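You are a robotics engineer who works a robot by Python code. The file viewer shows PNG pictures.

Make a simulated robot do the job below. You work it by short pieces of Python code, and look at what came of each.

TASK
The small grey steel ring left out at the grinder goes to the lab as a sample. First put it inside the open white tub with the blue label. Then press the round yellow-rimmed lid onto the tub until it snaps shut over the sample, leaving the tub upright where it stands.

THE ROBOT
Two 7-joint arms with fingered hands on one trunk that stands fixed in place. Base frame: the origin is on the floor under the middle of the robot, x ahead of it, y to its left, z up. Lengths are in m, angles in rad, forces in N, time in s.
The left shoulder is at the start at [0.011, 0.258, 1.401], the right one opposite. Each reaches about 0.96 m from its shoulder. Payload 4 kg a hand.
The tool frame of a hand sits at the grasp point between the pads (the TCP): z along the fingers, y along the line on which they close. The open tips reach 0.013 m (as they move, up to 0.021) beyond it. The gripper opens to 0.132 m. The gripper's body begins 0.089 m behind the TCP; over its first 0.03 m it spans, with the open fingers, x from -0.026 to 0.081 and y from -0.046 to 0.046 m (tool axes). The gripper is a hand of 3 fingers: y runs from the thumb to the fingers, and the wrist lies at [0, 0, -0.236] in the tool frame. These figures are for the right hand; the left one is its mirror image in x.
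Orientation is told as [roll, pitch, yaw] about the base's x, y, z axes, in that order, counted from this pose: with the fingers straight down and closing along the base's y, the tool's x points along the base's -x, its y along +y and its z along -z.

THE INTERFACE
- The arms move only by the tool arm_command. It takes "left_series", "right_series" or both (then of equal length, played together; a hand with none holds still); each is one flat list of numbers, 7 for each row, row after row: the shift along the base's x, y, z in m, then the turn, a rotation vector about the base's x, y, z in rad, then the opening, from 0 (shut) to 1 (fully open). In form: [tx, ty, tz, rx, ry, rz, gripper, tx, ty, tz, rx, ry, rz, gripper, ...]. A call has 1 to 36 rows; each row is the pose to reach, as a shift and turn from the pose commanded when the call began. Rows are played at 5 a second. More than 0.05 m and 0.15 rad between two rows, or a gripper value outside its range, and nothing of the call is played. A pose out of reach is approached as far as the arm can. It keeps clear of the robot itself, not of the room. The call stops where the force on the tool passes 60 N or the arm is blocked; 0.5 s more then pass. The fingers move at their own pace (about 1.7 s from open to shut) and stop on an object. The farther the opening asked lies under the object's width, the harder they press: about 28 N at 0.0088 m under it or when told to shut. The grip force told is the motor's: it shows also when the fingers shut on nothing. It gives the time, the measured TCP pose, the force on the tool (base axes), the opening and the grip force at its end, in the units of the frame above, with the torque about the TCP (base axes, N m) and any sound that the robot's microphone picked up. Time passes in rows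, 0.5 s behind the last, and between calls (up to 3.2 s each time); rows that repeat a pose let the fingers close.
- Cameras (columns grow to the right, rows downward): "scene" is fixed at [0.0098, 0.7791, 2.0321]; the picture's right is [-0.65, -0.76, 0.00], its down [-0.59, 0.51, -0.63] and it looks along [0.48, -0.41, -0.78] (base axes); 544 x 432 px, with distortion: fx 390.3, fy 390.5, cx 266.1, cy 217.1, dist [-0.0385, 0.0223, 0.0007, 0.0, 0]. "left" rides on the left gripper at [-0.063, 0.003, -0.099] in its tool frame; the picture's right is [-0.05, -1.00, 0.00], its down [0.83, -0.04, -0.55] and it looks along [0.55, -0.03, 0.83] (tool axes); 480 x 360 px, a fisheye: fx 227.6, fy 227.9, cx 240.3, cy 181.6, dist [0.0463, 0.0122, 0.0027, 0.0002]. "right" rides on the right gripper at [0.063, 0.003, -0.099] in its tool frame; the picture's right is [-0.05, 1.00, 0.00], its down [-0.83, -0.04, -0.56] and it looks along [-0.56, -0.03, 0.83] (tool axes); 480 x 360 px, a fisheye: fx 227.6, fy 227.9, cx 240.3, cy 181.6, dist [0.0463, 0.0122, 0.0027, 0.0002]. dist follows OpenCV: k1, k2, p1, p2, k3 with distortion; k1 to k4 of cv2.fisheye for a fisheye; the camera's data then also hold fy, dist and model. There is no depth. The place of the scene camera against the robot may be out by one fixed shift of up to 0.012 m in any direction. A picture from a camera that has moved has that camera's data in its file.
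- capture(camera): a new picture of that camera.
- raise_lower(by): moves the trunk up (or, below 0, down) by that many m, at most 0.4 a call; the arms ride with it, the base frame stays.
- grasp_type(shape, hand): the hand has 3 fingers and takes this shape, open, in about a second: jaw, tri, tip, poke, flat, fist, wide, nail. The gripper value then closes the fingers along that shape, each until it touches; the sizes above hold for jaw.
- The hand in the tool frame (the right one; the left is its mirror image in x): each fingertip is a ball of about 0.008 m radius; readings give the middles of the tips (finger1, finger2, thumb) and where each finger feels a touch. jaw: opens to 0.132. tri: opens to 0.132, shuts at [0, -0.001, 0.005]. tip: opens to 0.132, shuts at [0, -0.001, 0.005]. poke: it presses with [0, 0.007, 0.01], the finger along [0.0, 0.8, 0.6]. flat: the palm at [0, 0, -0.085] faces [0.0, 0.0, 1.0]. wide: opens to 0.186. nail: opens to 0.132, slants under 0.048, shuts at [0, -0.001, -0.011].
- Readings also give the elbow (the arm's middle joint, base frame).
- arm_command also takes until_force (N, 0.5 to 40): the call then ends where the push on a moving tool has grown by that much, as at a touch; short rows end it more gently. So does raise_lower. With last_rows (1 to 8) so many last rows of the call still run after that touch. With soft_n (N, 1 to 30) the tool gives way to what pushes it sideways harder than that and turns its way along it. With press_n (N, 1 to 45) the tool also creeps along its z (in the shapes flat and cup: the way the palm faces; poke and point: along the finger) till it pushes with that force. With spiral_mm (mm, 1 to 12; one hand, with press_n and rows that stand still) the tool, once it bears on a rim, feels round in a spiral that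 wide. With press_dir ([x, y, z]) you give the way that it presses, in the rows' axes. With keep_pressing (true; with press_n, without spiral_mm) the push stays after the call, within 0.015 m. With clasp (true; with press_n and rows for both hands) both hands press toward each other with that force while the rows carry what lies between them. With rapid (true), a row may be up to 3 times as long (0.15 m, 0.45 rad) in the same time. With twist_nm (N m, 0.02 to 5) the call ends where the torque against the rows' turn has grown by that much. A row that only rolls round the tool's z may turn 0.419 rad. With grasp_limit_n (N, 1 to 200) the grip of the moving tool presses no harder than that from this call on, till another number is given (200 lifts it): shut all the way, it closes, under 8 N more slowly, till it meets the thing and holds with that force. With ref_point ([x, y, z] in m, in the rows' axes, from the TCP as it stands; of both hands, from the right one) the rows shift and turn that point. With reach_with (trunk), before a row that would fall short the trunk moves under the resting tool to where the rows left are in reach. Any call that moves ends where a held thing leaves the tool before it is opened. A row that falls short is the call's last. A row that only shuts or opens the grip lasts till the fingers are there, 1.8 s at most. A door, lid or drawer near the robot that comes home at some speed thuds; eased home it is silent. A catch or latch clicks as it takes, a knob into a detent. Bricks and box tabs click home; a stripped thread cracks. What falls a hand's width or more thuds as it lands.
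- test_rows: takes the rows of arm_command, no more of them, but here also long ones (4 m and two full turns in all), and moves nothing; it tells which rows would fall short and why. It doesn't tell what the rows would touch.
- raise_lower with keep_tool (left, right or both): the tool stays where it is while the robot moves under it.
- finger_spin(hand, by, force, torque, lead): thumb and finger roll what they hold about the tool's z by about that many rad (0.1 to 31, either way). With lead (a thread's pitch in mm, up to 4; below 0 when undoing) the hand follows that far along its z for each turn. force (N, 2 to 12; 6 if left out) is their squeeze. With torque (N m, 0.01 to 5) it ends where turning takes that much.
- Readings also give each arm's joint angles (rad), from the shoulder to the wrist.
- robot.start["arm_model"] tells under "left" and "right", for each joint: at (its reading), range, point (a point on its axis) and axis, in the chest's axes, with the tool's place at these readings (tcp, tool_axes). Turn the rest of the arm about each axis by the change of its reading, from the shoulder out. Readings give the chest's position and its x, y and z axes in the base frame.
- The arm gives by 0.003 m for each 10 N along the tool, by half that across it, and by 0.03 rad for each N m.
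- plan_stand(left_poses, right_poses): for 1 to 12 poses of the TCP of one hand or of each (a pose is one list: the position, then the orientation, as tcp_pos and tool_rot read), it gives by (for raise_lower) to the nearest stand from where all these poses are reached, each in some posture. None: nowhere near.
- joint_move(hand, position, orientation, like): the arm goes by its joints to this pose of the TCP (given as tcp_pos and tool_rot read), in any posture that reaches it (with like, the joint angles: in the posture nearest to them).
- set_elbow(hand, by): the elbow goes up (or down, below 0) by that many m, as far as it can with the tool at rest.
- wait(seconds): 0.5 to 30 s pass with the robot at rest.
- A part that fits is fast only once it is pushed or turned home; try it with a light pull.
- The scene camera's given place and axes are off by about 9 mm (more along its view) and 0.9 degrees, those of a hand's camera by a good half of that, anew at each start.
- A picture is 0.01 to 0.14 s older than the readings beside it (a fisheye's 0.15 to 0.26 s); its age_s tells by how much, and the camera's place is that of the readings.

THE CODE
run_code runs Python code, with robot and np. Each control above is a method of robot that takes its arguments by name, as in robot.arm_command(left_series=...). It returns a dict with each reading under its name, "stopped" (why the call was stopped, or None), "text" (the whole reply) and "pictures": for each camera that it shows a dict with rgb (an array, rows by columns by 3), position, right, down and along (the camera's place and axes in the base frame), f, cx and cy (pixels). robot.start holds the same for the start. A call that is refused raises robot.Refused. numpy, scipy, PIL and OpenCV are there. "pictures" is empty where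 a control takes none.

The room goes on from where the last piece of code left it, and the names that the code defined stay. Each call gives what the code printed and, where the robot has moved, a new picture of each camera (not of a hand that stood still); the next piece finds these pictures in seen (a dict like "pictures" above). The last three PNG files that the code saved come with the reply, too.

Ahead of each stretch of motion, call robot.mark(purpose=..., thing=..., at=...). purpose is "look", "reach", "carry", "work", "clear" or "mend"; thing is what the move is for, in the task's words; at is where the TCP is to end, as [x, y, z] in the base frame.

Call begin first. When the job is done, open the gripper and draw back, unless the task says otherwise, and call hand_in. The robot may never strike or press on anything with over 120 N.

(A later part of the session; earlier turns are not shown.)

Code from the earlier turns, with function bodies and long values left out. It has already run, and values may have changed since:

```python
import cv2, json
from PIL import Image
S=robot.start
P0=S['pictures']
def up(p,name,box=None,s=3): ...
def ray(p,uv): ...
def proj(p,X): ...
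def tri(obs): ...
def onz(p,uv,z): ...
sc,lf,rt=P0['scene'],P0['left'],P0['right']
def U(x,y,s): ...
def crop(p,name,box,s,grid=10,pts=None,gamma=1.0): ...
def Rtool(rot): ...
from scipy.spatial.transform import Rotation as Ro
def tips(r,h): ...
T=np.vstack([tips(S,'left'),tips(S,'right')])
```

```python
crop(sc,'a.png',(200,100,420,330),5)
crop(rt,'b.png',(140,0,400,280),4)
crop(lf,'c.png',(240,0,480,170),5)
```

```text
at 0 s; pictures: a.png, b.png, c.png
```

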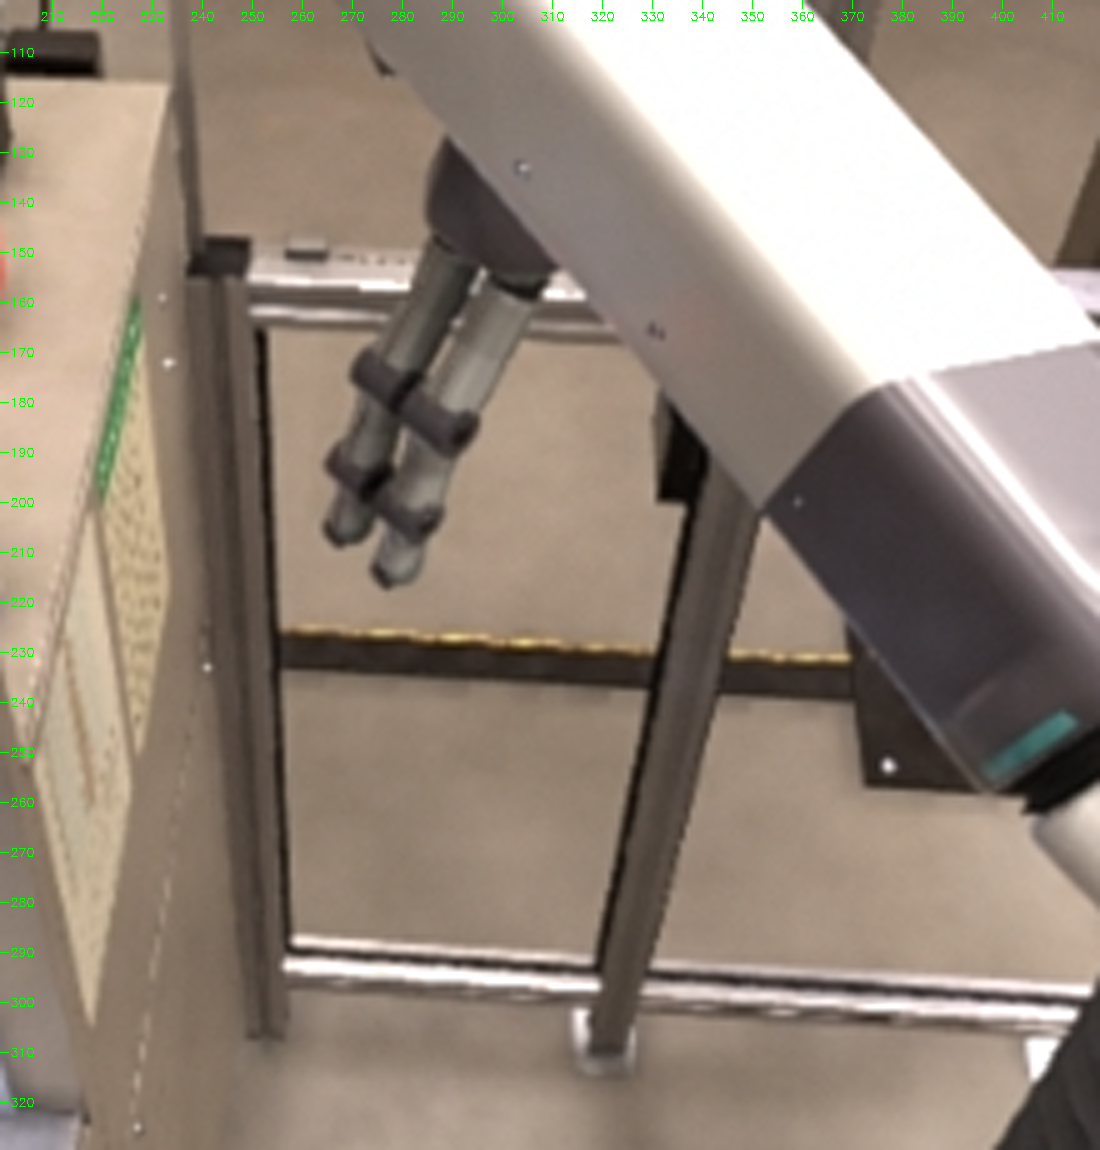

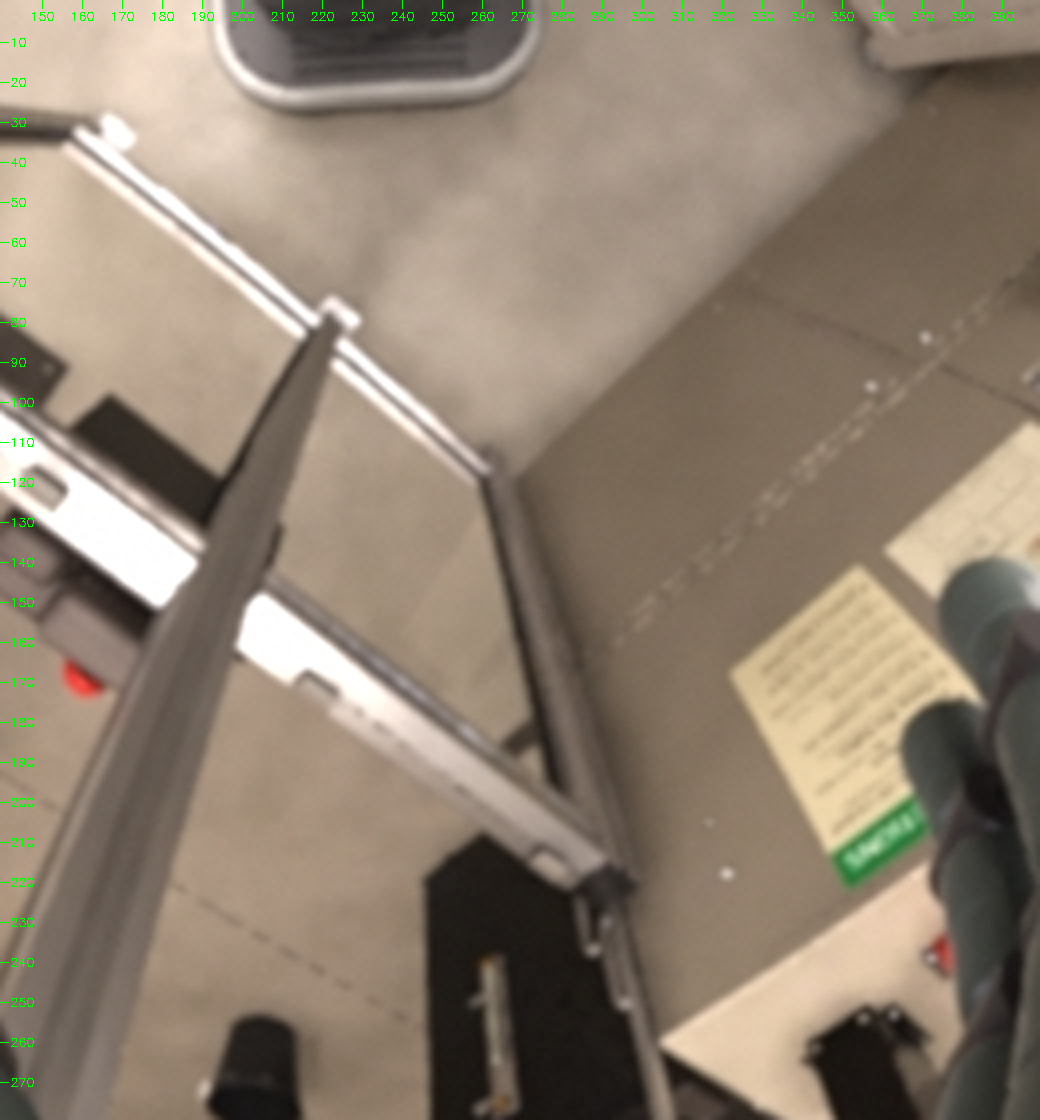

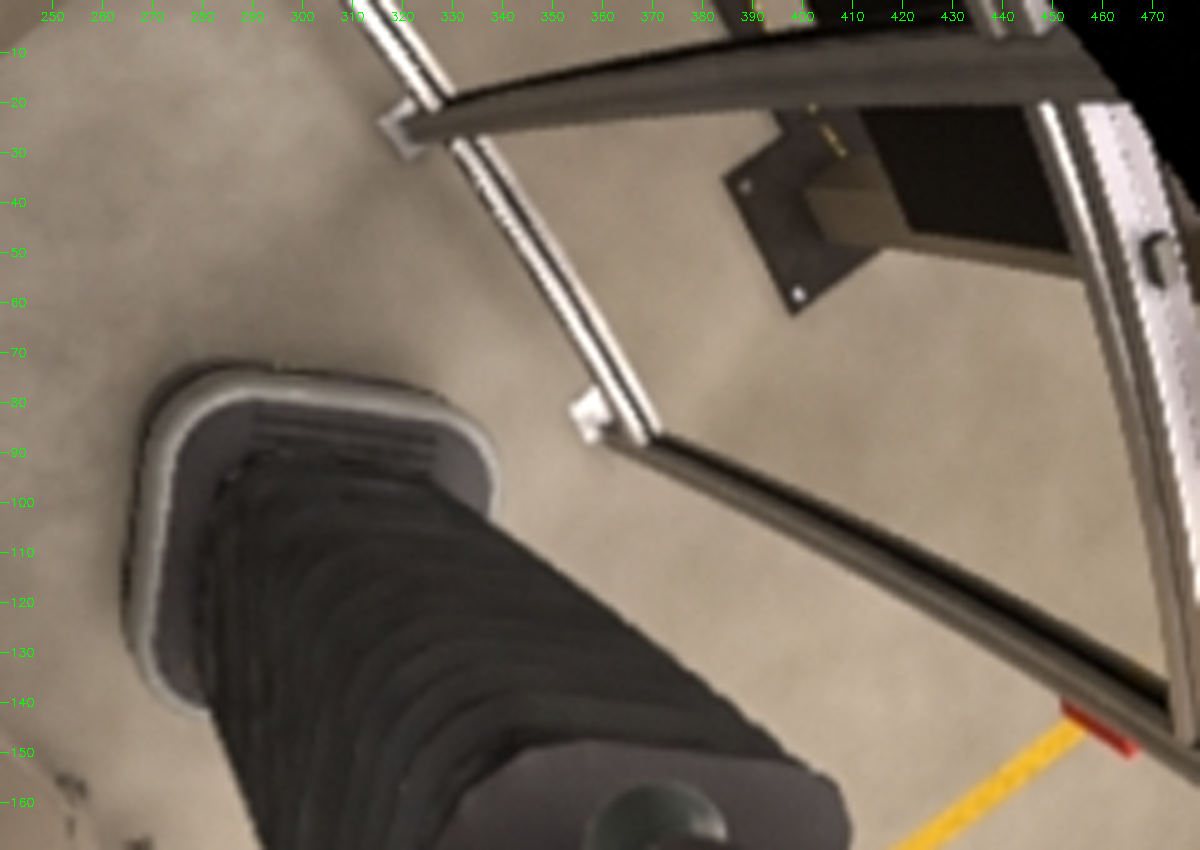

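```python
from scipy.optimize import least_squares
def corr(p,e):
    # e: shift in camera axes (3), rotation vector in camera axes (3)
    Rc=np.stack([p['right'],p['down'],p['along']],1)
    u,s_,vt=np.linalg.svd(Rc);Rc=u@vt
    q=dict(p);q['position']=np.array(p['position'])+Rc@e[:3]
    Rn=Rc@Ro.from_rotvec(e[3:]).as_matrix()
    q['right'],q['down'],q['along']=Rn[:,0],Rn[:,1],Rn[:,2]
    return q
V={'s0':('scene',sc),'l0':('left',lf),'r0':('right',rt)}
F={
'ring':{'s0':(214.6,386.1),'l0':(157.8,60.1),'r0':(434.6,58.8)},
'lid':{'s0':(160.8,361.4),'l0':(132.1,14.8)},
'trayA':{'s0':(238.3,346.1),'l0':(192.1,47.7),'r0':(413.4,64.2)},
'sill':{'s0':(215.8,322.3),'l0':(195.8,8.9),'r0':(399.9,96.3)},
'trayB':{'l0':(134.6,111.4),'r0':(463.7,18.2)},
'plA':{'s0':(372.2,256.6),'l0':(384.2,35.6),'r0':(156.4,91.4)},
'plS':{'s0':(377.2,252.8),'l0':(388.6,37.0),'r0':(151.6,91.9)},
'plB':{'l0':(398.4,62.8),'r0':(132,72)},
'f1a':{'s0':(314.4,314.8),'l0':(315.2,24),'r0':(229.9,79.6)},
'f1b':{'s0':(325.8,314.8),'l0':(320.6,31.6),'r0':(223.4,73.4)},
'scr1':{'s0':(233.3,172.1),'r0':(321.4,218.1)},
'scr2':{'s0':(231.9,159.1),'r0':(317.1,205.1)},
'mtop':{'s0':(233.4,116.6),'r0':(304.6,260.1)},
'in1':{'s0':(233.6,217.6),'r0':(321.9,168.1)},
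'in2':{'s0':(227.2,252),'r0':(354.6,140.9)},
'gr':{'s0':(227.2,158.6),'r0':(352.1,221.6)},
'ch1':{'s0':(218,305.2),'r0':(397.1,104.9)},
'ch2':{'s0':(226,258.6),'r0':(360.4,136.8)},
'ch3':{'s0':(206.2,252.6),'r0':(455.8,139.6)},
'clip':{'s0':(261,149.2),'r0':(276.6,214.6)},
'clip2':{'s0':(482.5,160.1),'r0':(61.3,53.7)},
'lscrew':{'s0':(162.3,407.5),'l0':(116.7,50.2)},
}
KN=[('s0',T[0],(268.8,204.3),1),('s0',T[1],(279.1,212.4),1),('s0',T[4],(382.6,90.3),1),('s0',T[3],(391.4,95.1),1),('s0',T[5],(427.9,68.8),1),
('l0',T[0],(126.5,138.5),2.5),('l0',T[1],(134.5,172),2.5),('l0',T[2],(370.5,169.5),2.5),
('r0',T[3],(387.5,152),2.5),('r0',T[4],(376.5,186),2.5),('r0',T[5],(122,183.5),2.5)]
ZP={'plA':(0.008,0.008),'plB':(0.008,0.008),'f1a':(0.006,0.008),'f1b':(0.006,0.008)}
E={'scene':np.zeros(6),'left':np.zeros(6),'right':np.zeros(6)}
def BA(verbose=True,KNs=None):
    global E,XF
    names=list(F);cams=['scene','left','right']
    X0=[tri([(corr(V[v][1],E[V[v][0]]),uv) for v,uv in F[n].items()])[0] for n in names]
    x0=np.concatenate([np.concatenate([E[c] for c in cams]),np.ravel(X0)])
    sg={'scene':np.r_[[.008]*3,[.012]*3],'left':np.r_[[.005]*3,[.007]*3],'right':np.r_[[.005]*3,[.007]*3]}
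    def res(x,det=False):
        e={c:x[6*i:6*i+6] for i,c in enumerate(cams)}
        C={v:corr(p,e[c]) for v,(c,p) in V.items()}
        r=[];D=[]
        for c in cams:r+=list(e[c]/sg[c])
        for i,n in enumerate(names):
            X=x[18+3*i:21+3*i]
            for v,uv in F[n].items():
                d=proj(C[v],X)[0]-uv;r+=list(d/0.7);D.append((n,v,d.round(1)))
            if n in ZP:r.append((X[2]-ZP[n][0])/ZP[n][1])
        for v,X,uv,s in KN:
            d=proj(C[v],X)[0]-uv;r+=list(d/s);D.append(('known',v,d.round(1)))
        return D if det else np.array(r)
    o=least_squares(res,x0,loss='soft_l1',x_scale=0.01)
    E={c:o.x[6*i:6*i+6] for i,c in enumerate(cams)}
    XF={n:o.x[18+3*i:21+3*i] for i,n in enumerate(names)}
    cov=np.linalg.inv(o.jac.T@o.jac);sd=np.sqrt(np.diag(cov))
    for i,c in enumerate(cams):print(c,E[c].round(4),sd[6*i:6*i+6].round(4))
    D=res(o.x,True)
    for i,n in enumerate(names):
        if verbose: print(n,XF[n].round(4),sd[18+3*i:21+3*i].round(4),[(v,d.tolist()) for m,v,d in D if m==n])
    print([(v,d.tolist()) for m,v,d in D if m=='known'])
BA()
```

```text
scene [-0.006  -0.0076  0.0191  0.0082 -0.0032 -0.0021] [0.003  0.003  0.004  0.004  0.0041 0.0037]
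left [-0.0088  0.0064 -0.0099 -0.0016 -0.0018 -0.0044] [0.0013 0.0012 0.0019 0.0049 0.0038 0.0044]
right [-0.0073 -0.0039  0.0034 -0.0004 -0.0001  0.0012] [0.0013 0.0011 0.0015 0.0047 0.0041 0.0031]
ring [0.3437 0.6777 0.9733] [0.0034 0.0033 0.0046] [('s0', [-0.1, 0.1]), ('l0', [0.3, -0.0]), ('r0', [0.2, 0.0])]
lid [0.4842 0.7499 0.9834] [0.0039 0.0038 0.0067] [('s0', [0.2, 0.1]), ('l0', [-0.2, -0.2])]
trayA [0.3779 0.5693 0.9956] [0.0033 0.003  0.0044] [('s0', [0.5, 0.3]), ('l0', [0.0, -0.0]), ('r0', [0.1, 1.2])]
sill [0.4919 0.5678 0.9547] [0.0035 0.0032 0.0048] [('s0', [0.0, 0.0]), ('l0', [0.0, -0.1]), ('r0', [0.0, -0.0])]
trayB [0.188  0.7623 0.9956] [0.0042 0.0061 0.0084] [('l0', [-0.0, 0.3]), ('r0', [-0.1, 0.3])]
plA [ 0.621  -0.6053  0.0071] [0.0084 0.0096 0.0078] [('s0', [0.6, 0.0]), ('l0', [0.1, -0.2]), ('r0', [0.6, 0.2])]
plS [ 0.6189 -0.6454  0.0102] [0.0098 0.017  0.0271] [('s0', [0.1, 0.2]), ('l0', [0.3, -0.0]), ('r0', [0.2, 0.2])]
plB [ 0.4472 -0.7764  0.0094] [0.0088 0.0106 0.0081] [('l0', [-0.5, -0.0]), ('r0', [-0.4, 0.2])]
f1a [ 0.5866 -0.06    0.0027] [0.008  0.0071 0.0084] [('s0', [0.1, -0.6]), ('l0', [-0.1, 0.2]), ('r0', [0.3, -0.2])]
f1b [ 0.5413 -0.1043  0.0063] [0.0078 0.007  0.0075] [('s0', [0.1, 0.0]), ('l0', [-0.1, 0.0]), ('r0', [0.0, 0.2])]
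scr1 [0.8037 0.2503 1.137 ] [0.0053 0.0037 0.0099] [('s0', [-0.4, -1.5]), ('r0', [-0.0, -10.7])]
scr2 [0.8249 0.2349 1.1555] [0.0054 0.0039 0.0117] [('s0', [0.4, 1.8]), ('r0', [0.0, 11.8])]
mtop [0.8809 0.1779 1.2719] [0.0045 0.0027 0.0041] [('s0', [-0.0, -0.0]), ('r0', [0.0, -0.0])]
in1 [0.7603 0.2952 0.9723] [0.0047 0.0035 0.0058] [('s0', [-0.2, -0.3]), ('r0', [-0.0, -0.4])]
in2 [0.654  0.4016 0.9776] [0.004  0.0034 0.005 ] [('s0', [0.0, 0.0]), ('r0', [0.0, 0.1])]
gr [0.7587 0.2974 1.2503] [0.0037 0.0028 0.0044] [('s0', [-0.3, -0.8]), ('r0', [-0.0, -0.9])]
ch1 [0.5161 0.538  0.9874] [0.0036 0.0034 0.0046] [('s0', [0.1, 0.1]), ('r0', [0.0, 0.1])]
ch2 [0.6367 0.4202 0.9787] [0.004  0.0034 0.005 ] [('s0', [-0.2, -0.2]), ('r0', [-0.0, -0.3])]
ch3 [0.5182 0.5396 1.2577] [0.0026 0.0027 0.003 ] [('s0', [-0.2, -0.3]), ('r0', [-0.0, -0.4])]
clip [0.8259 0.1108 1.1341] [0.0049 0.003  0.0052] [('s0', [0.1, 0.2]), ('r0', [0.0, 0.3])]
clip2 [ 0.2948 -0.4098  1.1443] [0.0031 0.0082 0.008 ] [('s0', [-0.6, 0.1]), ('r0', [-0.4, -0.2])]
lscrew [0.3836 0.8073 0.9827] [0.0037 0.0039 0.0062] [('s0', [-0.1, -0.0]), ('l0', [0.1, 0.1])]
[('s0', [0.3, -0.5]), ('s0', [-0.1, 0.1]), ('s0', [0.4, 0.9]), ('s0', [-0.1, 0.2]), ('s0', [-0.3, -0.0]), ('l0', [0.2, -1.1]), ('l0', [-1.8, 1.8]), ('l0', [0.1, 0.1]), ('r0', [0.2, 1.1]), ('r0', [-1.2, -0.6]), ('r0', [-0.3, 0.1])]
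at 0 s; pictures: none, as the robot has not moved
```

```python
del F['scr1'],F['scr2']
BA(False)
def CAM(v): return corr(V[v][1],E[V[v][0]])
s0,l0,r0=CAM('s0'),CAM('l0'),CAM('r0')
def M(X):
    X=np.array(X,float);return np.stack([(X[...,0]-X[...,1])/2**.5,(X[...,0]+X[...,1])/2**.5,X[...,2]],-1).round(4)
def B(u,w,z): return np.array([(u+w)/2**.5,(w-u)/2**.5,z])
for n in ['ring','lid','trayA','trayB','sill','mtop','ch3','lscrew']:print(n,XF[n].round(4),M(XF[n]))
def onw(p,uv,w):
    o,d=ray(p,uv);n=np.array([1,1,0])/2**.5;return o+d*(w-o@n)/(d@n)
def onu(p,uv,u):
    o,d=ray(p,uv);n=np.array([1,-1,0])/2**.5;return o+d*(u-o@n)/(d@n)
cb=lambda x,y:(110+(x+.5)/8-.5,120+(y+.5)/8-.5)
print('wall top front corners',M(onw(s0,cb(690,893),0.748)),M(onw(s0,cb(705,828),0.748)))
zt=onw(s0,cb(690,893),0.748)[2]
print('wall top other',M(onz(s0,U(205,543,2.5),zt)),M(onz(s0,U(200,563,2.5),zt)),M(onz(s0,U(374,207,2.5),zt)))
print('blackbox',M(onz(s0,U(100,566,2.5),zt)),M(onz(s0,U(157,568,2.5),zt)),'cab',M(onz(s0,U(175,397,2.5),zt)),M(onz(s0,U(250,275,2.5),zt)))
print('ledge',M(onz(s0,U(283,543,2.5),1.272)),M(onz(s0,U(487,425,2.5),1.272)),M(onz(s0,U(445,425,2.5),1.272)))
# tub rim
rs=[cb(*q) for q in [(297,605),(330,540),(400,478),(520,441),(600,452),(670,500),(694,565),(680,620),(610,688),(480,727),(390,720),(330,675)]]
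rr=[(340+(x+.5)/6-.5,(y+.5)/6-.5) for x,y in [(695,1300),(700,1265),(740,1190),(790,1135),(835,1110),(725,1345),(770,1335),(835,1285)]]
def circ(c,r,n=360):
    a=np.linspace(0,2*np.pi,n,endpoint=False);return np.array(c)+r*np.stack([np.cos(a),np.sin(a),0*a],1)
def fitcirc(obs,x0,fix=None):
    def f(x):
        r=[]
        for p,uvs in obs:
            for uv in uvs:
                o,d=ray(p,uv)
                X=onz(p,uv,x[2]);v=X-x[:3];rad=np.hypot(*v[:2]);n=v/rad
                t=np.array([-n[1],n[0],0]);m=np.cross(t,d);m/=np.linalg.norm(m)
                r.append((rad-x[3])*abs(m@n)/np.linalg.norm(X-o)*p['f'])
        if fix:
            for i,(val,s) in fix.items():r.append((x[i]-val)/s)
        return np.array(r)
    o=least_squares(f,x0,x_scale=0.01,loss='soft_l1');return o.x.round(4),np.std(o.fun).round(2)
print('tub rim',fitcirc([(s0,rs),(r0,rr)],[0.6,0.55,1.38,0.055]))
rb=[(340+(x+.5)/6-.5,(y+.5)/6-.5) for x,y in [(700,987),(660,993),(610,1025),(572,1075),(560,1120),(570,1160)]]
print('tub base',fitcirc([(r0,rb)],[0.6,0.55,1.272,0.05],{2:(1.272,0.0005),3:(0.05,0.003)}))
ca=lambda x,y:(120+(x+.5)/8-.5,300+(y+.5)/8-.5)
ls=[ca(*q) for q in [(150,510),(175,430),(250,352),(360,319),(450,350),(500,415)]]
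cl=lambda x,y:(90+(x+.5)/8-.5,(y+.5)/8-.5)
ll=[cl(*q) for q in [(190,135),(200,70),(240,5),(440,5),(480,60),(492,120)]]
print('lid',fitcirc([(s0,ls),(l0,ll)],[0.48,0.75,0.98,0.055]))
print('ring scene',[M(onz(s0,ca(*q),0.973)) for q in [(708,700),(760,645),(815,700),(760,760)]])
crop(lf,'a.png',(0,0,200,260),5)
crop(sc,'b.png',(0,200,260,432),5,gamma=1.5)
```

```text
scene [-0.006  -0.0076  0.0191  0.0082 -0.0033 -0.0021] [0.003  0.003  0.004  0.004  0.0041 0.0037]
left [-0.0088  0.0064 -0.0099 -0.0016 -0.0019 -0.0044] [0.0013 0.0012 0.0019 0.0049 0.0038 0.0044]
right [-0.0073 -0.0039  0.0035 -0.0004 -0.0001  0.0012] [0.0013 0.0011 0.0015 0.0047 0.0041 0.0031]
[('s0', [0.3, -0.5]), ('s0', [-0.1, 0.1]), ('s0', [0.4, 0.9]), ('s0', [-0.1, 0.2]), ('s0', [-0.3, -0.0]), ('l0', [0.2, -1.1]), ('l0', [-1.8, 1.8]), ('l0', [0.1, 0.1]), ('r0', [0.2, 1.0]), ('r0', [-1.2, -0.7]), ('r0', [-0.4, 0.1])]
ring [0.3437 0.6777 0.9732] [-0.2362  0.7223  0.9732]
lid [0.4842 0.7499 0.9833] [-0.1879  0.8726  0.9833]
trayA [0.3779 0.5694 0.9955] [-0.1354  0.6698  0.9955]
trayB [0.1881 0.7624 0.9956] [-0.4061  0.672   0.9956]
sill [0.4919 0.5678 0.9547] [-0.0537  0.7493  0.9547]
mtop [0.8809 0.1779 1.2719] [0.4971 0.7487 1.2719]
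ch3 [0.5182 0.5396 1.2576] [-0.0152  0.748   1.2576]
lscrew [0.3836 0.8073 0.9827] [-0.2996  0.8421  0.9827]
wall top front corners [-0.0488  0.748   1.3835] [-0.0277  0.748   1.384 ]
wall top other [-0.0293  1.0001  1.3835] [-0.0509  0.996   1.3835] [0.4961 0.9959 1.3835]
blackbox [-0.0605  1.0801  1.3835] [-0.0589  1.0305  1.3835] cab [0.1494 1.1006 1.3835] [0.3514 1.0974 1.3835]
ledge [0.0634 0.9968 1.272 ] [0.2469 0.8247 1.272 ] [0.2435 0.8715 1.272 ]
tub rim (array([0.6249, 0.5407, 1.3799, 0.0555]), np.float64(0.66))
tub base (array([0.6278, 0.5507, 1.272 , 0.0489]), np.float64(0.21))
lid (array([0.4829, 0.7497, 0.9887, 0.059 ]), np.float64(0.29))
ring scene [array([-0.2396,  0.7384,  0.973 ]), array([-0.2212,  0.7244,  0.973 ]), array([-0.2369,  0.704 ,  0.973 ]), array([-0.2565,  0.7188,  0.973 ])]
at 0 s; pictures: a.png, b.png
```

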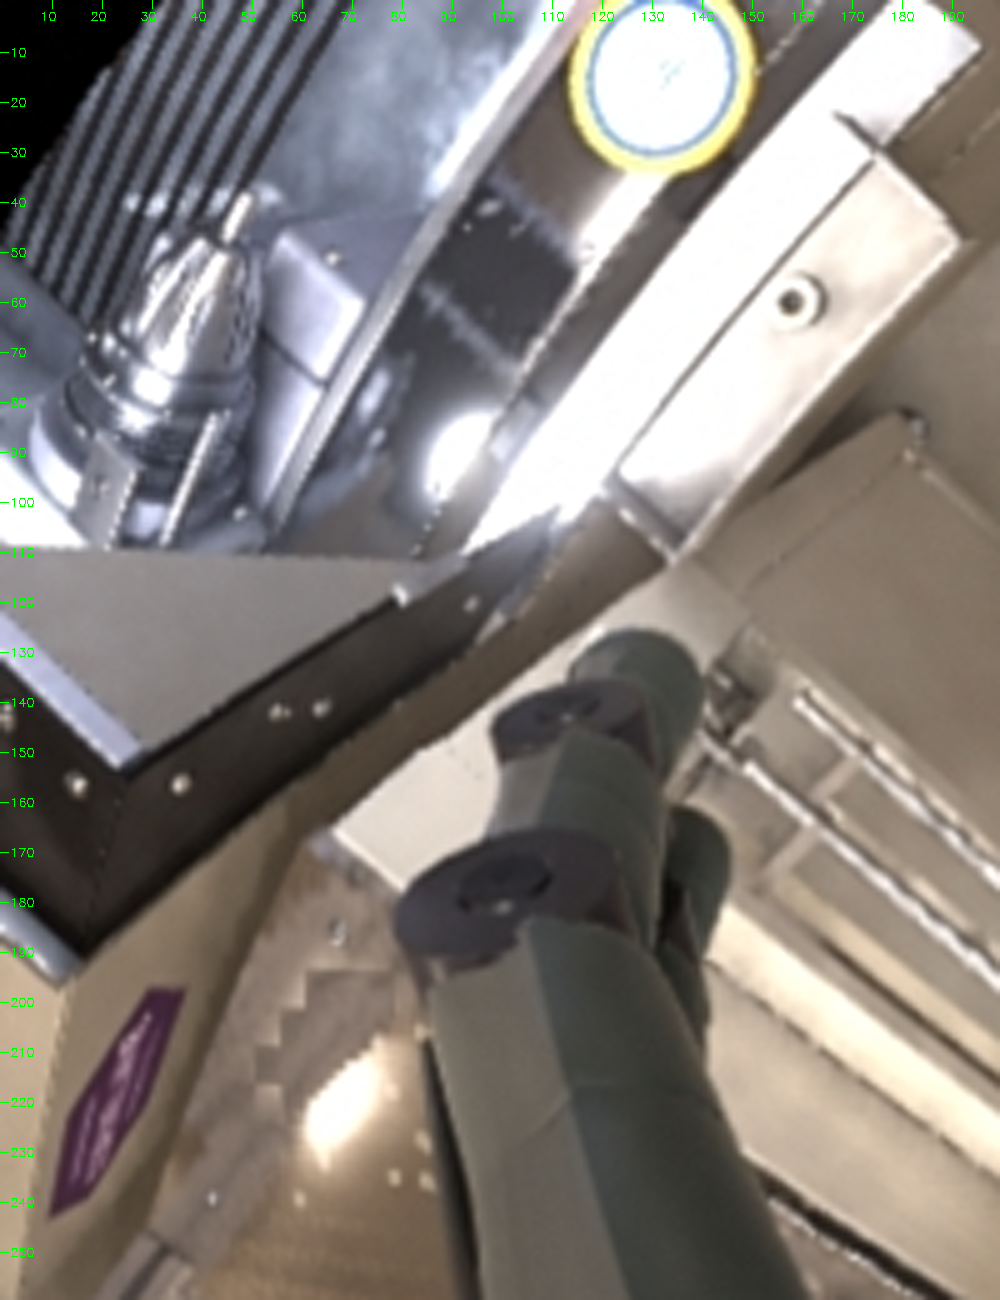

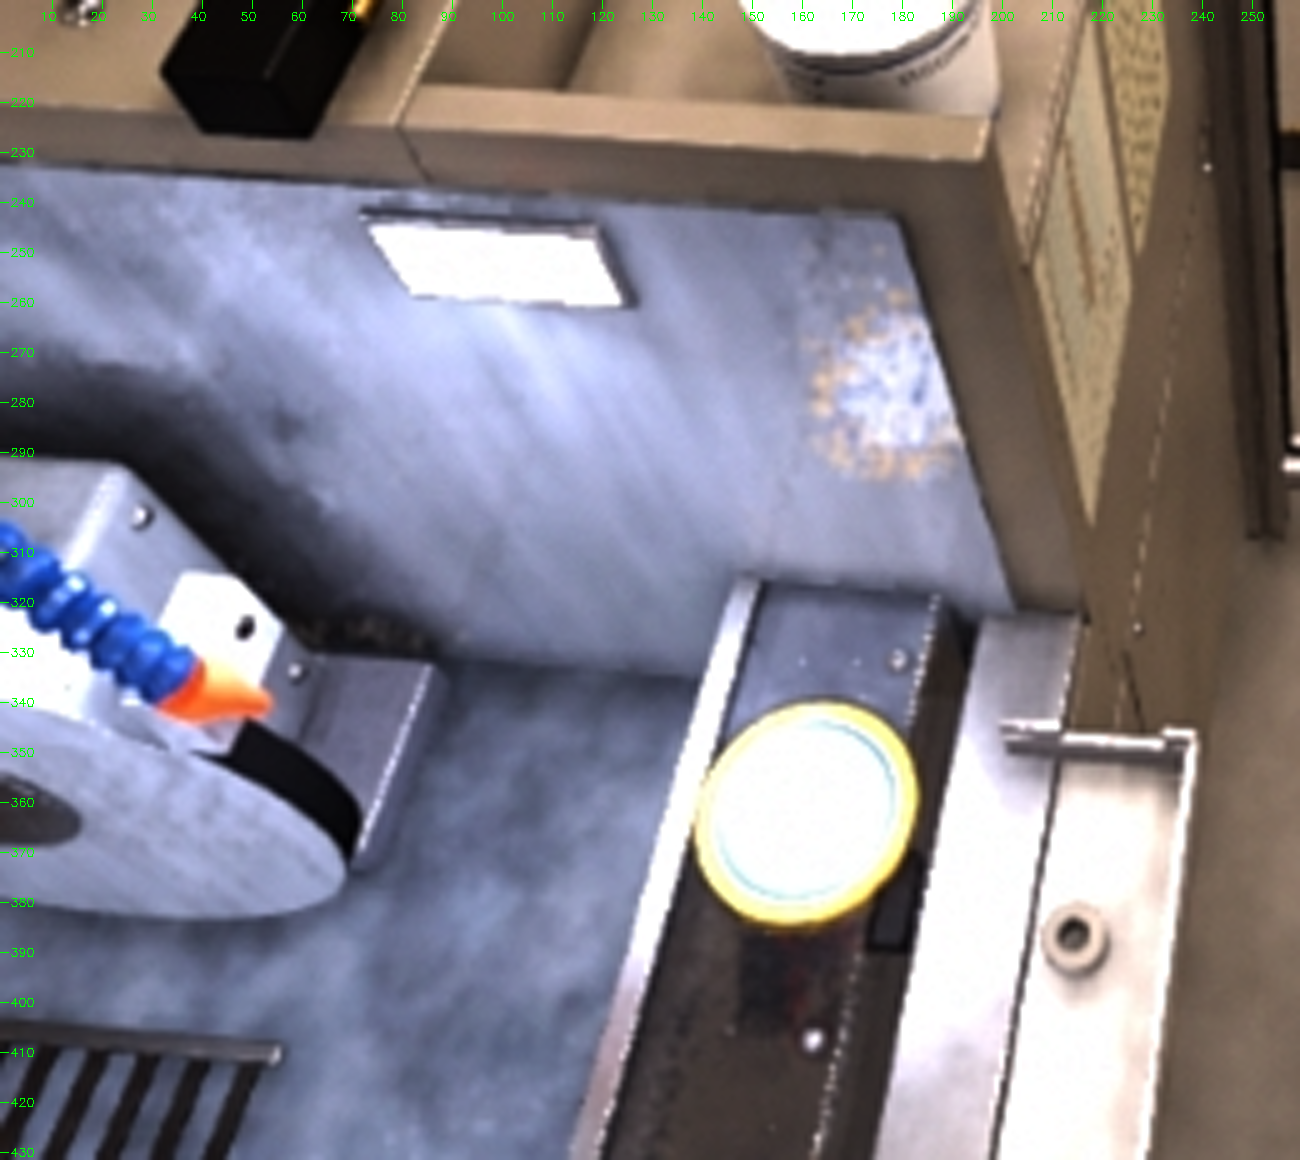

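```python
print('door foot',M(onz(l0,(110,101),0.955)),M(onz(l0,(93,110),0.955)))
print('door top',M(onw(l0,(17,189),0.748)),M(onw(l0,(24,154),0.79)),M(onw(l0,(57,159),0.748)))
print('left cab floor',M(onz(l0,U(545,250,3),0.0)),M(onz(l0,U(765,470,3),0.0)),M(onz(l0,U(805,505,3),0.0)))
for z in (0.9,1.0,1.1): print('left cab',z,M(onz(l0,U(200,500,3),z)),M(onz(l0,U(780,890,3),z)),M(onz(l0,U(440,560,3),z)),M(onz(l0,U(820,840,3),z)))
q=np.pi/4
for name,poses in [('ring',[[0.344,0.678,0.96,0,0,q]]),('lid',[[0.484,0.75,0.985,0,0,q]]),('lid hi',[[0.484,0.75,1.03,0,0,q]]),('tub',[[0.625,0.541,1.38,0,0,0]]),('tub hi',[[0.625,0.541,1.42,0,0,0]]),('tub hi2',[[0.625,0.541,1.45,0,0,0]]),
   ('ring+tub',[[0.344,0.678,0.96,0,0,q],[0.625,0.541,1.42,0,0,0]]),('lid+tub',[[0.484,0.75,0.985,0,0,q],[0.625,0.541,1.42,0,0,0]])]:
    try:
        r=robot.plan_stand(left_poses=poses);print(name,r['text'])
    except Exception as e:print(name,e)
p0=np.array(S['left_tcp_pos'])
for name,X,yaw in [('ring',[0.344,0.678,0.96],q),('lid',[0.484,0.75,0.985],q),('tub',[0.625,0.541,1.38],0),('tub',[0.625,0.541,1.42],0)]:
    r=robot.test_rows(left_series=list(np.array(X)-p0)+[0,0,yaw,1]);print(name,r['text'])
```

```text
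door foot [-0.4625  0.7697  0.955 ] [-0.5379  0.8043  0.955 ]
door top [-0.5359  0.748   1.3791] [-0.5026  0.79    1.3185] [-0.5645  0.748   1.2101]
left cab floor [-0.5255  0.6773  0.    ] [-0.525  -0.1403 -0.    ] [-0.5115 -0.3014  0.    ]
left cab 0.9 [-0.9214  0.8019  0.9   ] [-0.9128 -0.5982  0.9   ] [-0.6969  0.4538  0.9   ] [-0.7146 -0.4813  0.9   ]
left cab 1.0 [-0.8055  0.7734  1.    ] [-0.7981 -0.4443  1.    ] [-0.6103  0.4706  1.    ] [-0.6257 -0.3426  1.    ]
left cab 1.1 [-0.6897  0.7448  1.1   ] [-0.6834 -0.2904  1.1   ] [-0.5237  0.4875  1.1   ] [-0.5368 -0.204   1.1   ]
ring by: 0.0
lid by: -0.3
lid hi by: -0.2
tub by: None
tub hi by: None
tub hi2 by: None
ring+tub by: None
lid+tub by: None
ring every row is in reach
left fingertips at the last pose, as now bent (base frame): [[0.298, 0.737, 0.957], [0.281, 0.721, 0.957], [0.395, 0.624, 0.958]]
lid left hand would fall short: row 1 (row 1: joint 1 at its end (1 is at the shoulder); short by 0.045 m and 0.052 rad; another posture of the arm reaches the last pose; with reach_with the robot looks for a place from which the rows are in reach)
left fingertips at the last pose, as now bent (base frame): [[0.438, 0.809, 0.982], [0.421, 0.793, 0.982], [0.535, 0.696, 0.983]]
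tub every row is in reach
left fingertips at the last pose, as now bent (base frame): [[0.635, 0.614, 1.377], [0.611, 0.614, 1.377], [0.623, 0.465, 1.378]]
tub left hand would fall short: row 1 (row 1: joint 2 at its end (1 is at the shoulder); short by 0.013 m and 0.0 rad; another posture of the arm reaches the last pose; with reach_with the robot looks for a place from which the rows are in reach)
left fingertips at the last pose, as now bent (base frame): [[0.635, 0.614, 1.417], [0.611, 0.614, 1.417], [0.623, 0.465, 1.418]]
at 0 s; pictures: scene
```

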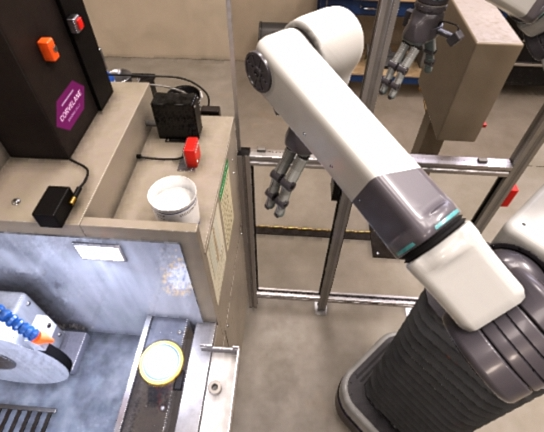

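```python
AM=S['arm_model']['left']
def fk(qj,chest_p=None,chest_ax=None,full=False):
    cp=np.array(S['chest position'] if chest_p is None else chest_p);ca_=np.array(S['chest axes'] if chest_ax is None else chest_ax).T
    Rm=np.eye(3);t=np.zeros(3);pts=[]
    for i in range(7):
        a=np.array(AM['axis'][i]);a=a/np.linalg.norm(a);p=np.array(AM['point'][i])
        pts.append(Rm@p+t)
        Ri=Ro.from_rotvec(a*(qj[i]-AM['at'][i])).as_matrix()
        t=Rm@(p-Ri@p)+t;Rm=Rm@Ri
    P=cp+ca_@(Rm@np.array(AM['tcp'])+t);Rt=ca_@Rm@np.array(AM['tool_axes']).T
    if full:return P,Rt,cp+np.array(pts)@ca_.T
    return P,Rt
P_,R_,pts=fk(S['left_joint angles'],full=True);print(P_,R_.round(3),pts.round(3))
lo,hi=np.array(AM['range']).T
def ik(X,rot,q0,dz=0,wq=0.002,marg=0.02):
    Rg=Rtool(rot);cp=np.array(S['chest position'])+[0,0,dz]
    def f(x):
        P,Rt=fk(x,cp);return np.r_[P-X,0.3*Ro.from_matrix(Rt@Rg.T).as_rotvec(),wq*(x-q0)]
    o=least_squares(f,np.clip(q0,lo+marg+1e-3,hi-marg-1e-3),bounds=(lo+marg,hi-marg))
    return o.x,np.linalg.norm(o.fun[:3]),np.linalg.norm(o.fun[3:6])/0.3
q0=np.array(S['left_joint angles'])
for name,X,rot in [('ring',[0.344,0.678,0.96],[0,0,q]),('lid',[0.484,0.75,0.985],[0,0,q]),('tub',[0.625,0.541,1.38],[0,0,0]),('tub',[0.625,0.541,1.42],[0,0,0]),('tub',[0.625,0.541,1.45],[0,0,0])]:
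    for dz in (0.035,0,-0.1,-0.2):
        x,e1,e2=ik(np.array(X),rot,q0,dz)
        print(name,X[2],dz,x.round(2),round(e1,4),round(e2,3),'elbow',fk(x,np.array(S['chest position'])+[0,0,dz],full=True)[2][3].round(3))
```

```text
[0.32433275 0.42112226 1.56166927] [[-1.    -0.001 -0.001]
 [-0.001  1.     0.001]
 [ 0.001  0.001 -1.   ]] [[ 0.012  0.184  1.402]
 [ 0.012  0.258  1.402]
 [-0.006  0.326  1.475]
 [-0.018  0.483  1.656]
 [ 0.088  0.498  1.717]
 [ 0.324  0.421  1.798]
 [ 0.324  0.421  1.743]]
ring 0.96 0.035 [-0.13  1.47 -0.41  1.22 -1.46  1.02 -1.15] 0.0 0.0 elbow [0.034 0.595 1.388]
ring 0.96 0 [-0.28  1.63 -0.38  1.29 -1.29  0.96 -1.16] 0.0 0.0 elbow [0.042 0.597 1.402]
ring 0.96 -0.1 [-0.07  1.93 -0.66  1.44 -1.01  0.95 -1.21] 0.0 0.0 elbow [0.044 0.583 1.4  ]
ring 0.96 -0.2 [ 0.11  2.07 -0.72  1.49 -0.96  1.11 -1.23] 0.0 0.0 elbow [0.019 0.566 1.347]
lid 0.985 0.035 [ 1.05  0.88 -0.84  0.1  -1.92  1.28 -1.64] 0.0007 0.002 elbow [0.224 0.506 1.338]
lid 0.985 0 [ 0.97  0.99 -0.74  0.34 -1.97  1.37 -1.53] 0.0002 0.0 elbow [0.192 0.531 1.306]
lid 0.985 -0.1 [ 1.    1.12 -0.64  0.59 -2.04  1.58 -1.43] 0.0001 0.0 elbow [0.165 0.554 1.232]
lid 0.985 -0.2 [-0.91  2.15 -0.01  0.7  -0.55  1.31 -1.51] 0.0001 0.0 elbow [0.178 0.542 1.291]
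tub 1.38 0.035 [-0.96  2.55  0.24  0.52 -0.53  1.61 -1.97] 0.0001 0.0 elbow [0.264 0.442 1.573]
tub 1.38 0 [-1.04  2.55  0.52  0.34 -0.75  1.76 -1.98] 0.0003 0.001 elbow [0.276 0.435 1.523]
tub 1.38 -0.1 [-1.08  2.55  1.67  0.22 -1.86  1.99 -2.  ] 0.0224 0.055 elbow [0.274 0.422 1.445]
tub 1.38 -0.2 [-0.88  2.55  1.26  0.26 -1.5   1.99 -1.97] 0.0548 0.142 elbow [0.249 0.424 1.382]
tub 1.42 0.035 [-1.06  2.55  0.62  0.3  -0.84  1.79 -1.99] 0.0006 0.001 elbow [0.279 0.433 1.555]
tub 1.42 0 [-1.12  2.55  1.31  0.2  -1.5   1.91 -2.  ] 0.0068 0.017 elbow [0.285 0.423 1.522]
tub 1.42 -0.1 [-0.99  2.55  1.44  0.23 -1.66  1.99 -1.99] 0.0345 0.087 elbow [0.265 0.422 1.46 ]
tub 1.42 -0.2 [-0.82  2.55  1.2   0.28 -1.46  1.99 -1.96] 0.0696 0.183 elbow [0.238 0.424 1.395]
tub 1.45 0.035 [-1.12  2.55  1.23  0.2  -1.42  1.9  -2.  ] 0.0057 0.014 elbow [0.285 0.424 1.555]
tub 1.45 0 [-1.13  2.55  1.75  0.21 -1.92  1.97 -2.  ] 0.0141 0.034 elbow [0.28  0.423 1.533]
tub 1.45 -0.1 [-0.94  2.55  1.33  0.25 -1.56  1.99 -1.98] 0.0444 0.114 elbow [0.257 0.423 1.472]
tub 1.45 -0.2 [-0.78  2.55  1.19  0.29 -1.46  1.99 -1.96] 0.0813 0.216 elbow [0.231 0.424 1.403]
at 0 s; pictures: none, as the robot has not moved
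```

```python
last=S
def rowsfrom(wps,r=None):
    r=r or last
    p0=np.array(r['left_tcp_pos']);R0=Rtool(r['left_tool_rot']);out=[]
    for X,rot,g in wps:
        Rg=Rtool(rot) if np.ndim(rot)==1 else rot
        out+=list(np.array(X)-p0)+list(Ro.from_matrix(Rg@R0.T).as_rotvec())+[g]
    return [float(v) for v in out]
for tilt in (0,-0.07,-0.12):
  for yt in (0.15,):
    W=[(B(-0.236,0.72,1.1),[0,0,q],.5),(B(-0.236,0.722,0.968),[0,0,q],.5),(B(-0.22,0.70,1.1),[0,0,q],.5),(B(-0.13,0.66,1.40),[0,tilt,0.5],.5),(B(-0.03,0.74,1.44),[0,tilt,0.3],.5),
       (B(0.06,0.824,1.43),[0,tilt,yt],.5),(B(0.06,0.824,1.35),[0,tilt,yt],.5),(B(0.06,0.824,1.43),[0,tilt,yt],.5),(B(-0.03,0.78,1.44),[0,tilt,0.4],.5),(B(-0.18,0.80,1.42),[0,tilt,q],.5),
       (B(-0.188,0.873,1.1),[0,tilt,q],.5),(B(-0.188,0.873,0.98),[0,tilt,q],.5),(B(-0.188,0.85,1.1),[0,tilt,q],.5),(B(-0.17,0.78,1.42),[0,tilt,0.5],.5),(B(-0.03,0.78,1.44),[0,tilt,0.3],.5),(B(0.06,0.824,1.43),[0,tilt,yt],.5),(B(0.06,0.824,1.37),[0,tilt,yt],.5)]
    r=robot.test_rows(left_series=rowsfrom(W));print(tilt,yt,r['text']);
print({k:v for k,v in r.items() if k not in('text','pictures')})
```

```text
0 0.15 left hand would fall short: row 6, 8, 12, 13, 16 (row 6: joint 2 at its end (1 is at the shoulder); short by 0.017 m and 0.017 rad; another posture of the arm reaches the last pose; with reach_with the robot looks for a place from which the rows are in reach)
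left fingertips at the last pose, as now bent (base frame): [[0.624, 0.614, 1.367], [0.6, 0.61, 1.367], [0.634, 0.465, 1.368]]
-0.07 0.15 left hand would fall short: row 12 (row 12: joint 1 at its end (1 is at the shoulder); short by 0.054 m and 0.0 rad; another posture of the arm reaches the last pose; with reach_with the robot looks for a place from which the rows are in reach)
left fingertips at the last pose, as now bent (base frame): [[0.624, 0.614, 1.368], [0.6, 0.61, 1.366], [0.635, 0.465, 1.368]]
-0.12 0.15 left hand would fall short: row 12 (row 12: joint 1 at its end (1 is at the shoulder); short by 0.036 m and 0.0 rad; another posture of the arm reaches the last pose; with reach_with the robot looks for a place from which the rows are in reach)
left fingertips at the last pose, as now bent (base frame): [[0.624, 0.614, 1.369], [0.601, 0.61, 1.366], [0.635, 0.465, 1.368]]
{'stopped': None, 'left hand would fall short': 'row 12 (row 12: joint 1 at its end (1 is at the shoulder); short by 0.036 m and 0.0 rad; another posture of the arm reaches the last pose; with reach_with the robot looks for a place from which the rows are in reach)', 'left fingertips at the last pose, as now bent (base frame)': [[0.624, 0.614, 1.369], [0.601, 0.61, 1.366], [0.635, 0.465, 1.368]]}
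at 0 s; pictures: scene
```

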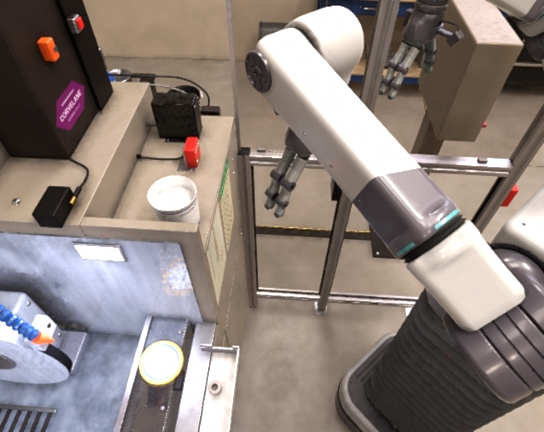

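```python
Xpre=B(-0.236,0.722,1.11)
for guess in ([0.6,1.1,-0.9,1.3,-1.8,1.3,-1.2],[0.9,0.8,-0.7,1.3,-2.0,1.5,-1.3],[1.2,1.2,-1.4,1.4,-1.6,1.3,-1.2]):
    x,e1,e2=ik(Xpre,[0,0,q],np.array(guess))
    print('pre',x.round(2),round(e1,4),'elbow',M(fk(x,full=True)[2][3]))
    for s in np.linspace(0,1,6):
        P_,R_,pts=fk(q0+(x-q0)*s,full=True)
        print('  ',M(P_),'cam',M(P_+R_@[-0.09,0,-0.1]),'elb',M(pts[3]),'tilt',round(float(np.arccos(-R_[2,2])),2))
    xx=x
    for X,rot,g in [(B(-0.236,0.722,0.968),[0,0,q],.5),(B(-0.13,0.66,1.40),[0,-0.07,0.5],.5),(B(0.06,0.824,1.43),[0,-0.07,.15],.5),(B(0.06,0.824,1.37),[0,-0.07,.15],.5),(B(-0.18,0.80,1.42),[0,-0.07,q],.5),(B(-0.188,0.873,0.98),[0,-0.07,q],.5)]:
        xx,e1,e2=ik(X,rot,xx);print('     ->',M(X),xx.round(2),round(e1,4),M(fk(xx,full=True)[2][3]))
```

```text
pre [ 0.72  1.79 -1.05  1.45 -1.36  1.28 -1.11] 0.0 elbow [-0.4259  0.4159  1.447 ]
code10:8: RuntimeWarning: invalid value encountered in arccos
  print('  ',M(P_),'cam',M(P_+R_@[-0.09,0,-0.1]),'elb',M(pts[3]),'tilt',round(float(np.arccos(-R_[2,2])),2))
   [-0.0684  0.5271  1.5617] cam [-0.0047  0.5908  1.6616] elb [-0.3541  0.3285  1.6564] tilt nan
   [-0.1235  0.6051  1.5024] cam [-0.0851  0.6804  1.6071] elb [-0.3875  0.3439  1.619 ] tilt 0.07
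   [-0.1737  0.6649  1.4204] cam [-0.1556  0.747   1.5255] elb [-0.412   0.3604  1.5772] tilt 0.1
   [-0.2112  0.7038  1.3218] cam [-0.2063  0.7899  1.4251] elb [-0.4267  0.3781  1.5331] tilt 0.09
   [-0.2318  0.7219  1.2153] cam [-0.2329  0.8105  1.3166] elb [-0.4313  0.3967  1.489 ] tilt 0.05
   [-0.236  0.722  1.11 ] cam [-0.236  0.812  1.21 ] elb [-0.4259  0.4159  1.447 ] tilt nan
     -> [-0.236  0.722  0.968] [ 0.6   1.61 -1.18  1.3  -1.36  1.02 -1.14] 0.0 [-0.4009  0.445   1.3941]
     -> [-0.13  0.66  1.4 ] [ 0.29  2.19 -0.25  1.58 -1.    1.58 -1.21] 0.0 [-0.3897  0.3728  1.593 ]
     -> [0.06  0.824 1.43 ] [-1.    2.55  0.67  0.3  -0.89  1.79 -1.83] 0.0007 [-0.1141  0.4971  1.5384]
     -> [0.06  0.824 1.37 ] [-0.96  2.43  0.67  0.57 -0.93  1.64 -1.73] 0.0 [-0.1533  0.5039  1.5345]
     -> [-0.18  0.8   1.42] [-0.36  2.01  0.47  0.9  -1.31  1.81 -1.24] 0.0 [-0.3298  0.4618  1.5375]
     -> [-0.188  0.873  0.98 ] [-1.13  2.21 -0.25  1.   -0.12  0.71 -1.66] 0.0274 [-0.2346  0.5215  1.4569]
pre [ 0.85  1.77 -1.14  1.44 -1.4   1.31 -1.11] 0.0 elbow [-0.4285  0.4147  1.4378]
   [-0.0684  0.5271  1.5617] cam [-0.0047  0.5908  1.6616] elb [-0.3541  0.3285  1.6564] tilt nan
   [-0.1315  0.6054  1.5038] cam [-0.0946  0.6809  1.6089] elb [-0.3921  0.3408  1.6166] tilt 0.08
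   [-0.1863  0.6644  1.421 ] cam [-0.1707  0.7467  1.5263] elb [-0.4192  0.3557  1.5718] tilt 0.11
   [-0.2235  0.7022  1.3206] cam [-0.2212  0.7885  1.4238] elb [-0.4343  0.3732  1.5249] tilt 0.1
   [-0.2393  0.7201  1.2134] cam [-0.2421  0.809   1.3144] elb [-0.4372  0.3931  1.4793] tilt 0.06
   [-0.236  0.722  1.11 ] cam [-0.236  0.812  1.21 ] elb [-0.4285  0.4147  1.4378] tilt nan
     -> [-0.236  0.722  0.968] [ 0.72  1.6  -1.29  1.3  -1.37  1.02 -1.14] 0.0 [-0.4014  0.4445  1.3929]
     -> [-0.13  0.66  1.4 ] [ 0.28  2.2  -0.25  1.58 -1.    1.57 -1.21] 0.0 [-0.3888  0.3716  1.5951]
     -> [0.06  0.824 1.43 ] [-1.    2.55  0.67  0.3  -0.89  1.79 -1.83] 0.0007 [-0.1141  0.4971  1.5384]
     -> [0.06  0.824 1.37 ] [-0.96  2.43  0.67  0.57 -0.93  1.64 -1.73] 0.0 [-0.1533  0.5039  1.5345]
     -> [-0.18  0.8   1.42] [-0.36  2.01  0.47  0.9  -1.31  1.81 -1.24] 0.0 [-0.3298  0.4617  1.5376]
     -> [-0.188  0.873  0.98 ] [-1.13  2.21 -0.25  1.   -0.12  0.71 -1.66] 0.0274 [-0.2346  0.5215  1.4569]
pre [ 1.21  1.75 -1.42  1.44 -1.48  1.37 -1.1 ] 0.0 elbow [-0.4329  0.412   1.4168]
   [-0.0684  0.5271  1.5617] cam [-0.0047  0.5908  1.6616] elb [-0.3541  0.3285  1.6564] tilt nan
   [-0.1526  0.6057  1.507 ] cam [-0.12    0.6817  1.6131] elb [-0.4038  0.332   1.6103] tilt 0.09
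   [-0.219   0.6616  1.4198] cam [-0.2103  0.7446  1.5253] elb [-0.4369  0.3425  1.5569] tilt 0.13
   [-0.2537  0.6963  1.3133] cam [-0.2586  0.7836  1.4155] elb [-0.4521  0.3602  1.5027] tilt 0.12
   [-0.256   0.7141  1.205 ] cam [-0.2635  0.8041  1.3047] elb [-0.4499  0.3841  1.4541] tilt 0.08
   [-0.236  0.722  1.11 ] cam [-0.236  0.812  1.21 ] elb [-0.4329  0.412   1.4168] tilt nan
     -> [-0.236  0.722  0.968] [ 1.05  1.6  -1.61  1.3  -1.39  1.03 -1.14] 0.0 [-0.4025  0.4434  1.3902]
     -> [-0.13  0.66  1.4 ] [ 0.28  2.22 -0.27  1.58 -0.97  1.55 -1.22] 0.0 [-0.3863  0.3685  1.6006]
     -> [0.06  0.824 1.43 ] [-1.    2.55  0.66  0.3  -0.89  1.79 -1.83] 0.0007 [-0.1142  0.4971  1.5385]
     -> [0.06  0.824 1.37 ] [-0.96  2.43  0.67  0.57 -0.93  1.64 -1.73] 0.0 [-0.1533  0.5039  1.5346]
     -> [-0.18  0.8   1.42] [-0.36  2.01  0.47  0.9  -1.31  1.81 -1.24] 0.0 [-0.3298  0.4616  1.5379]
     -> [-0.188  0.873  0.98 ] [-1.13  2.21 -0.25  1.   -0.12  0.71 -1.66] 0.0274 [-0.2346  0.5215  1.4569]
at 0 s; pictures: none, as the robot has not moved
```

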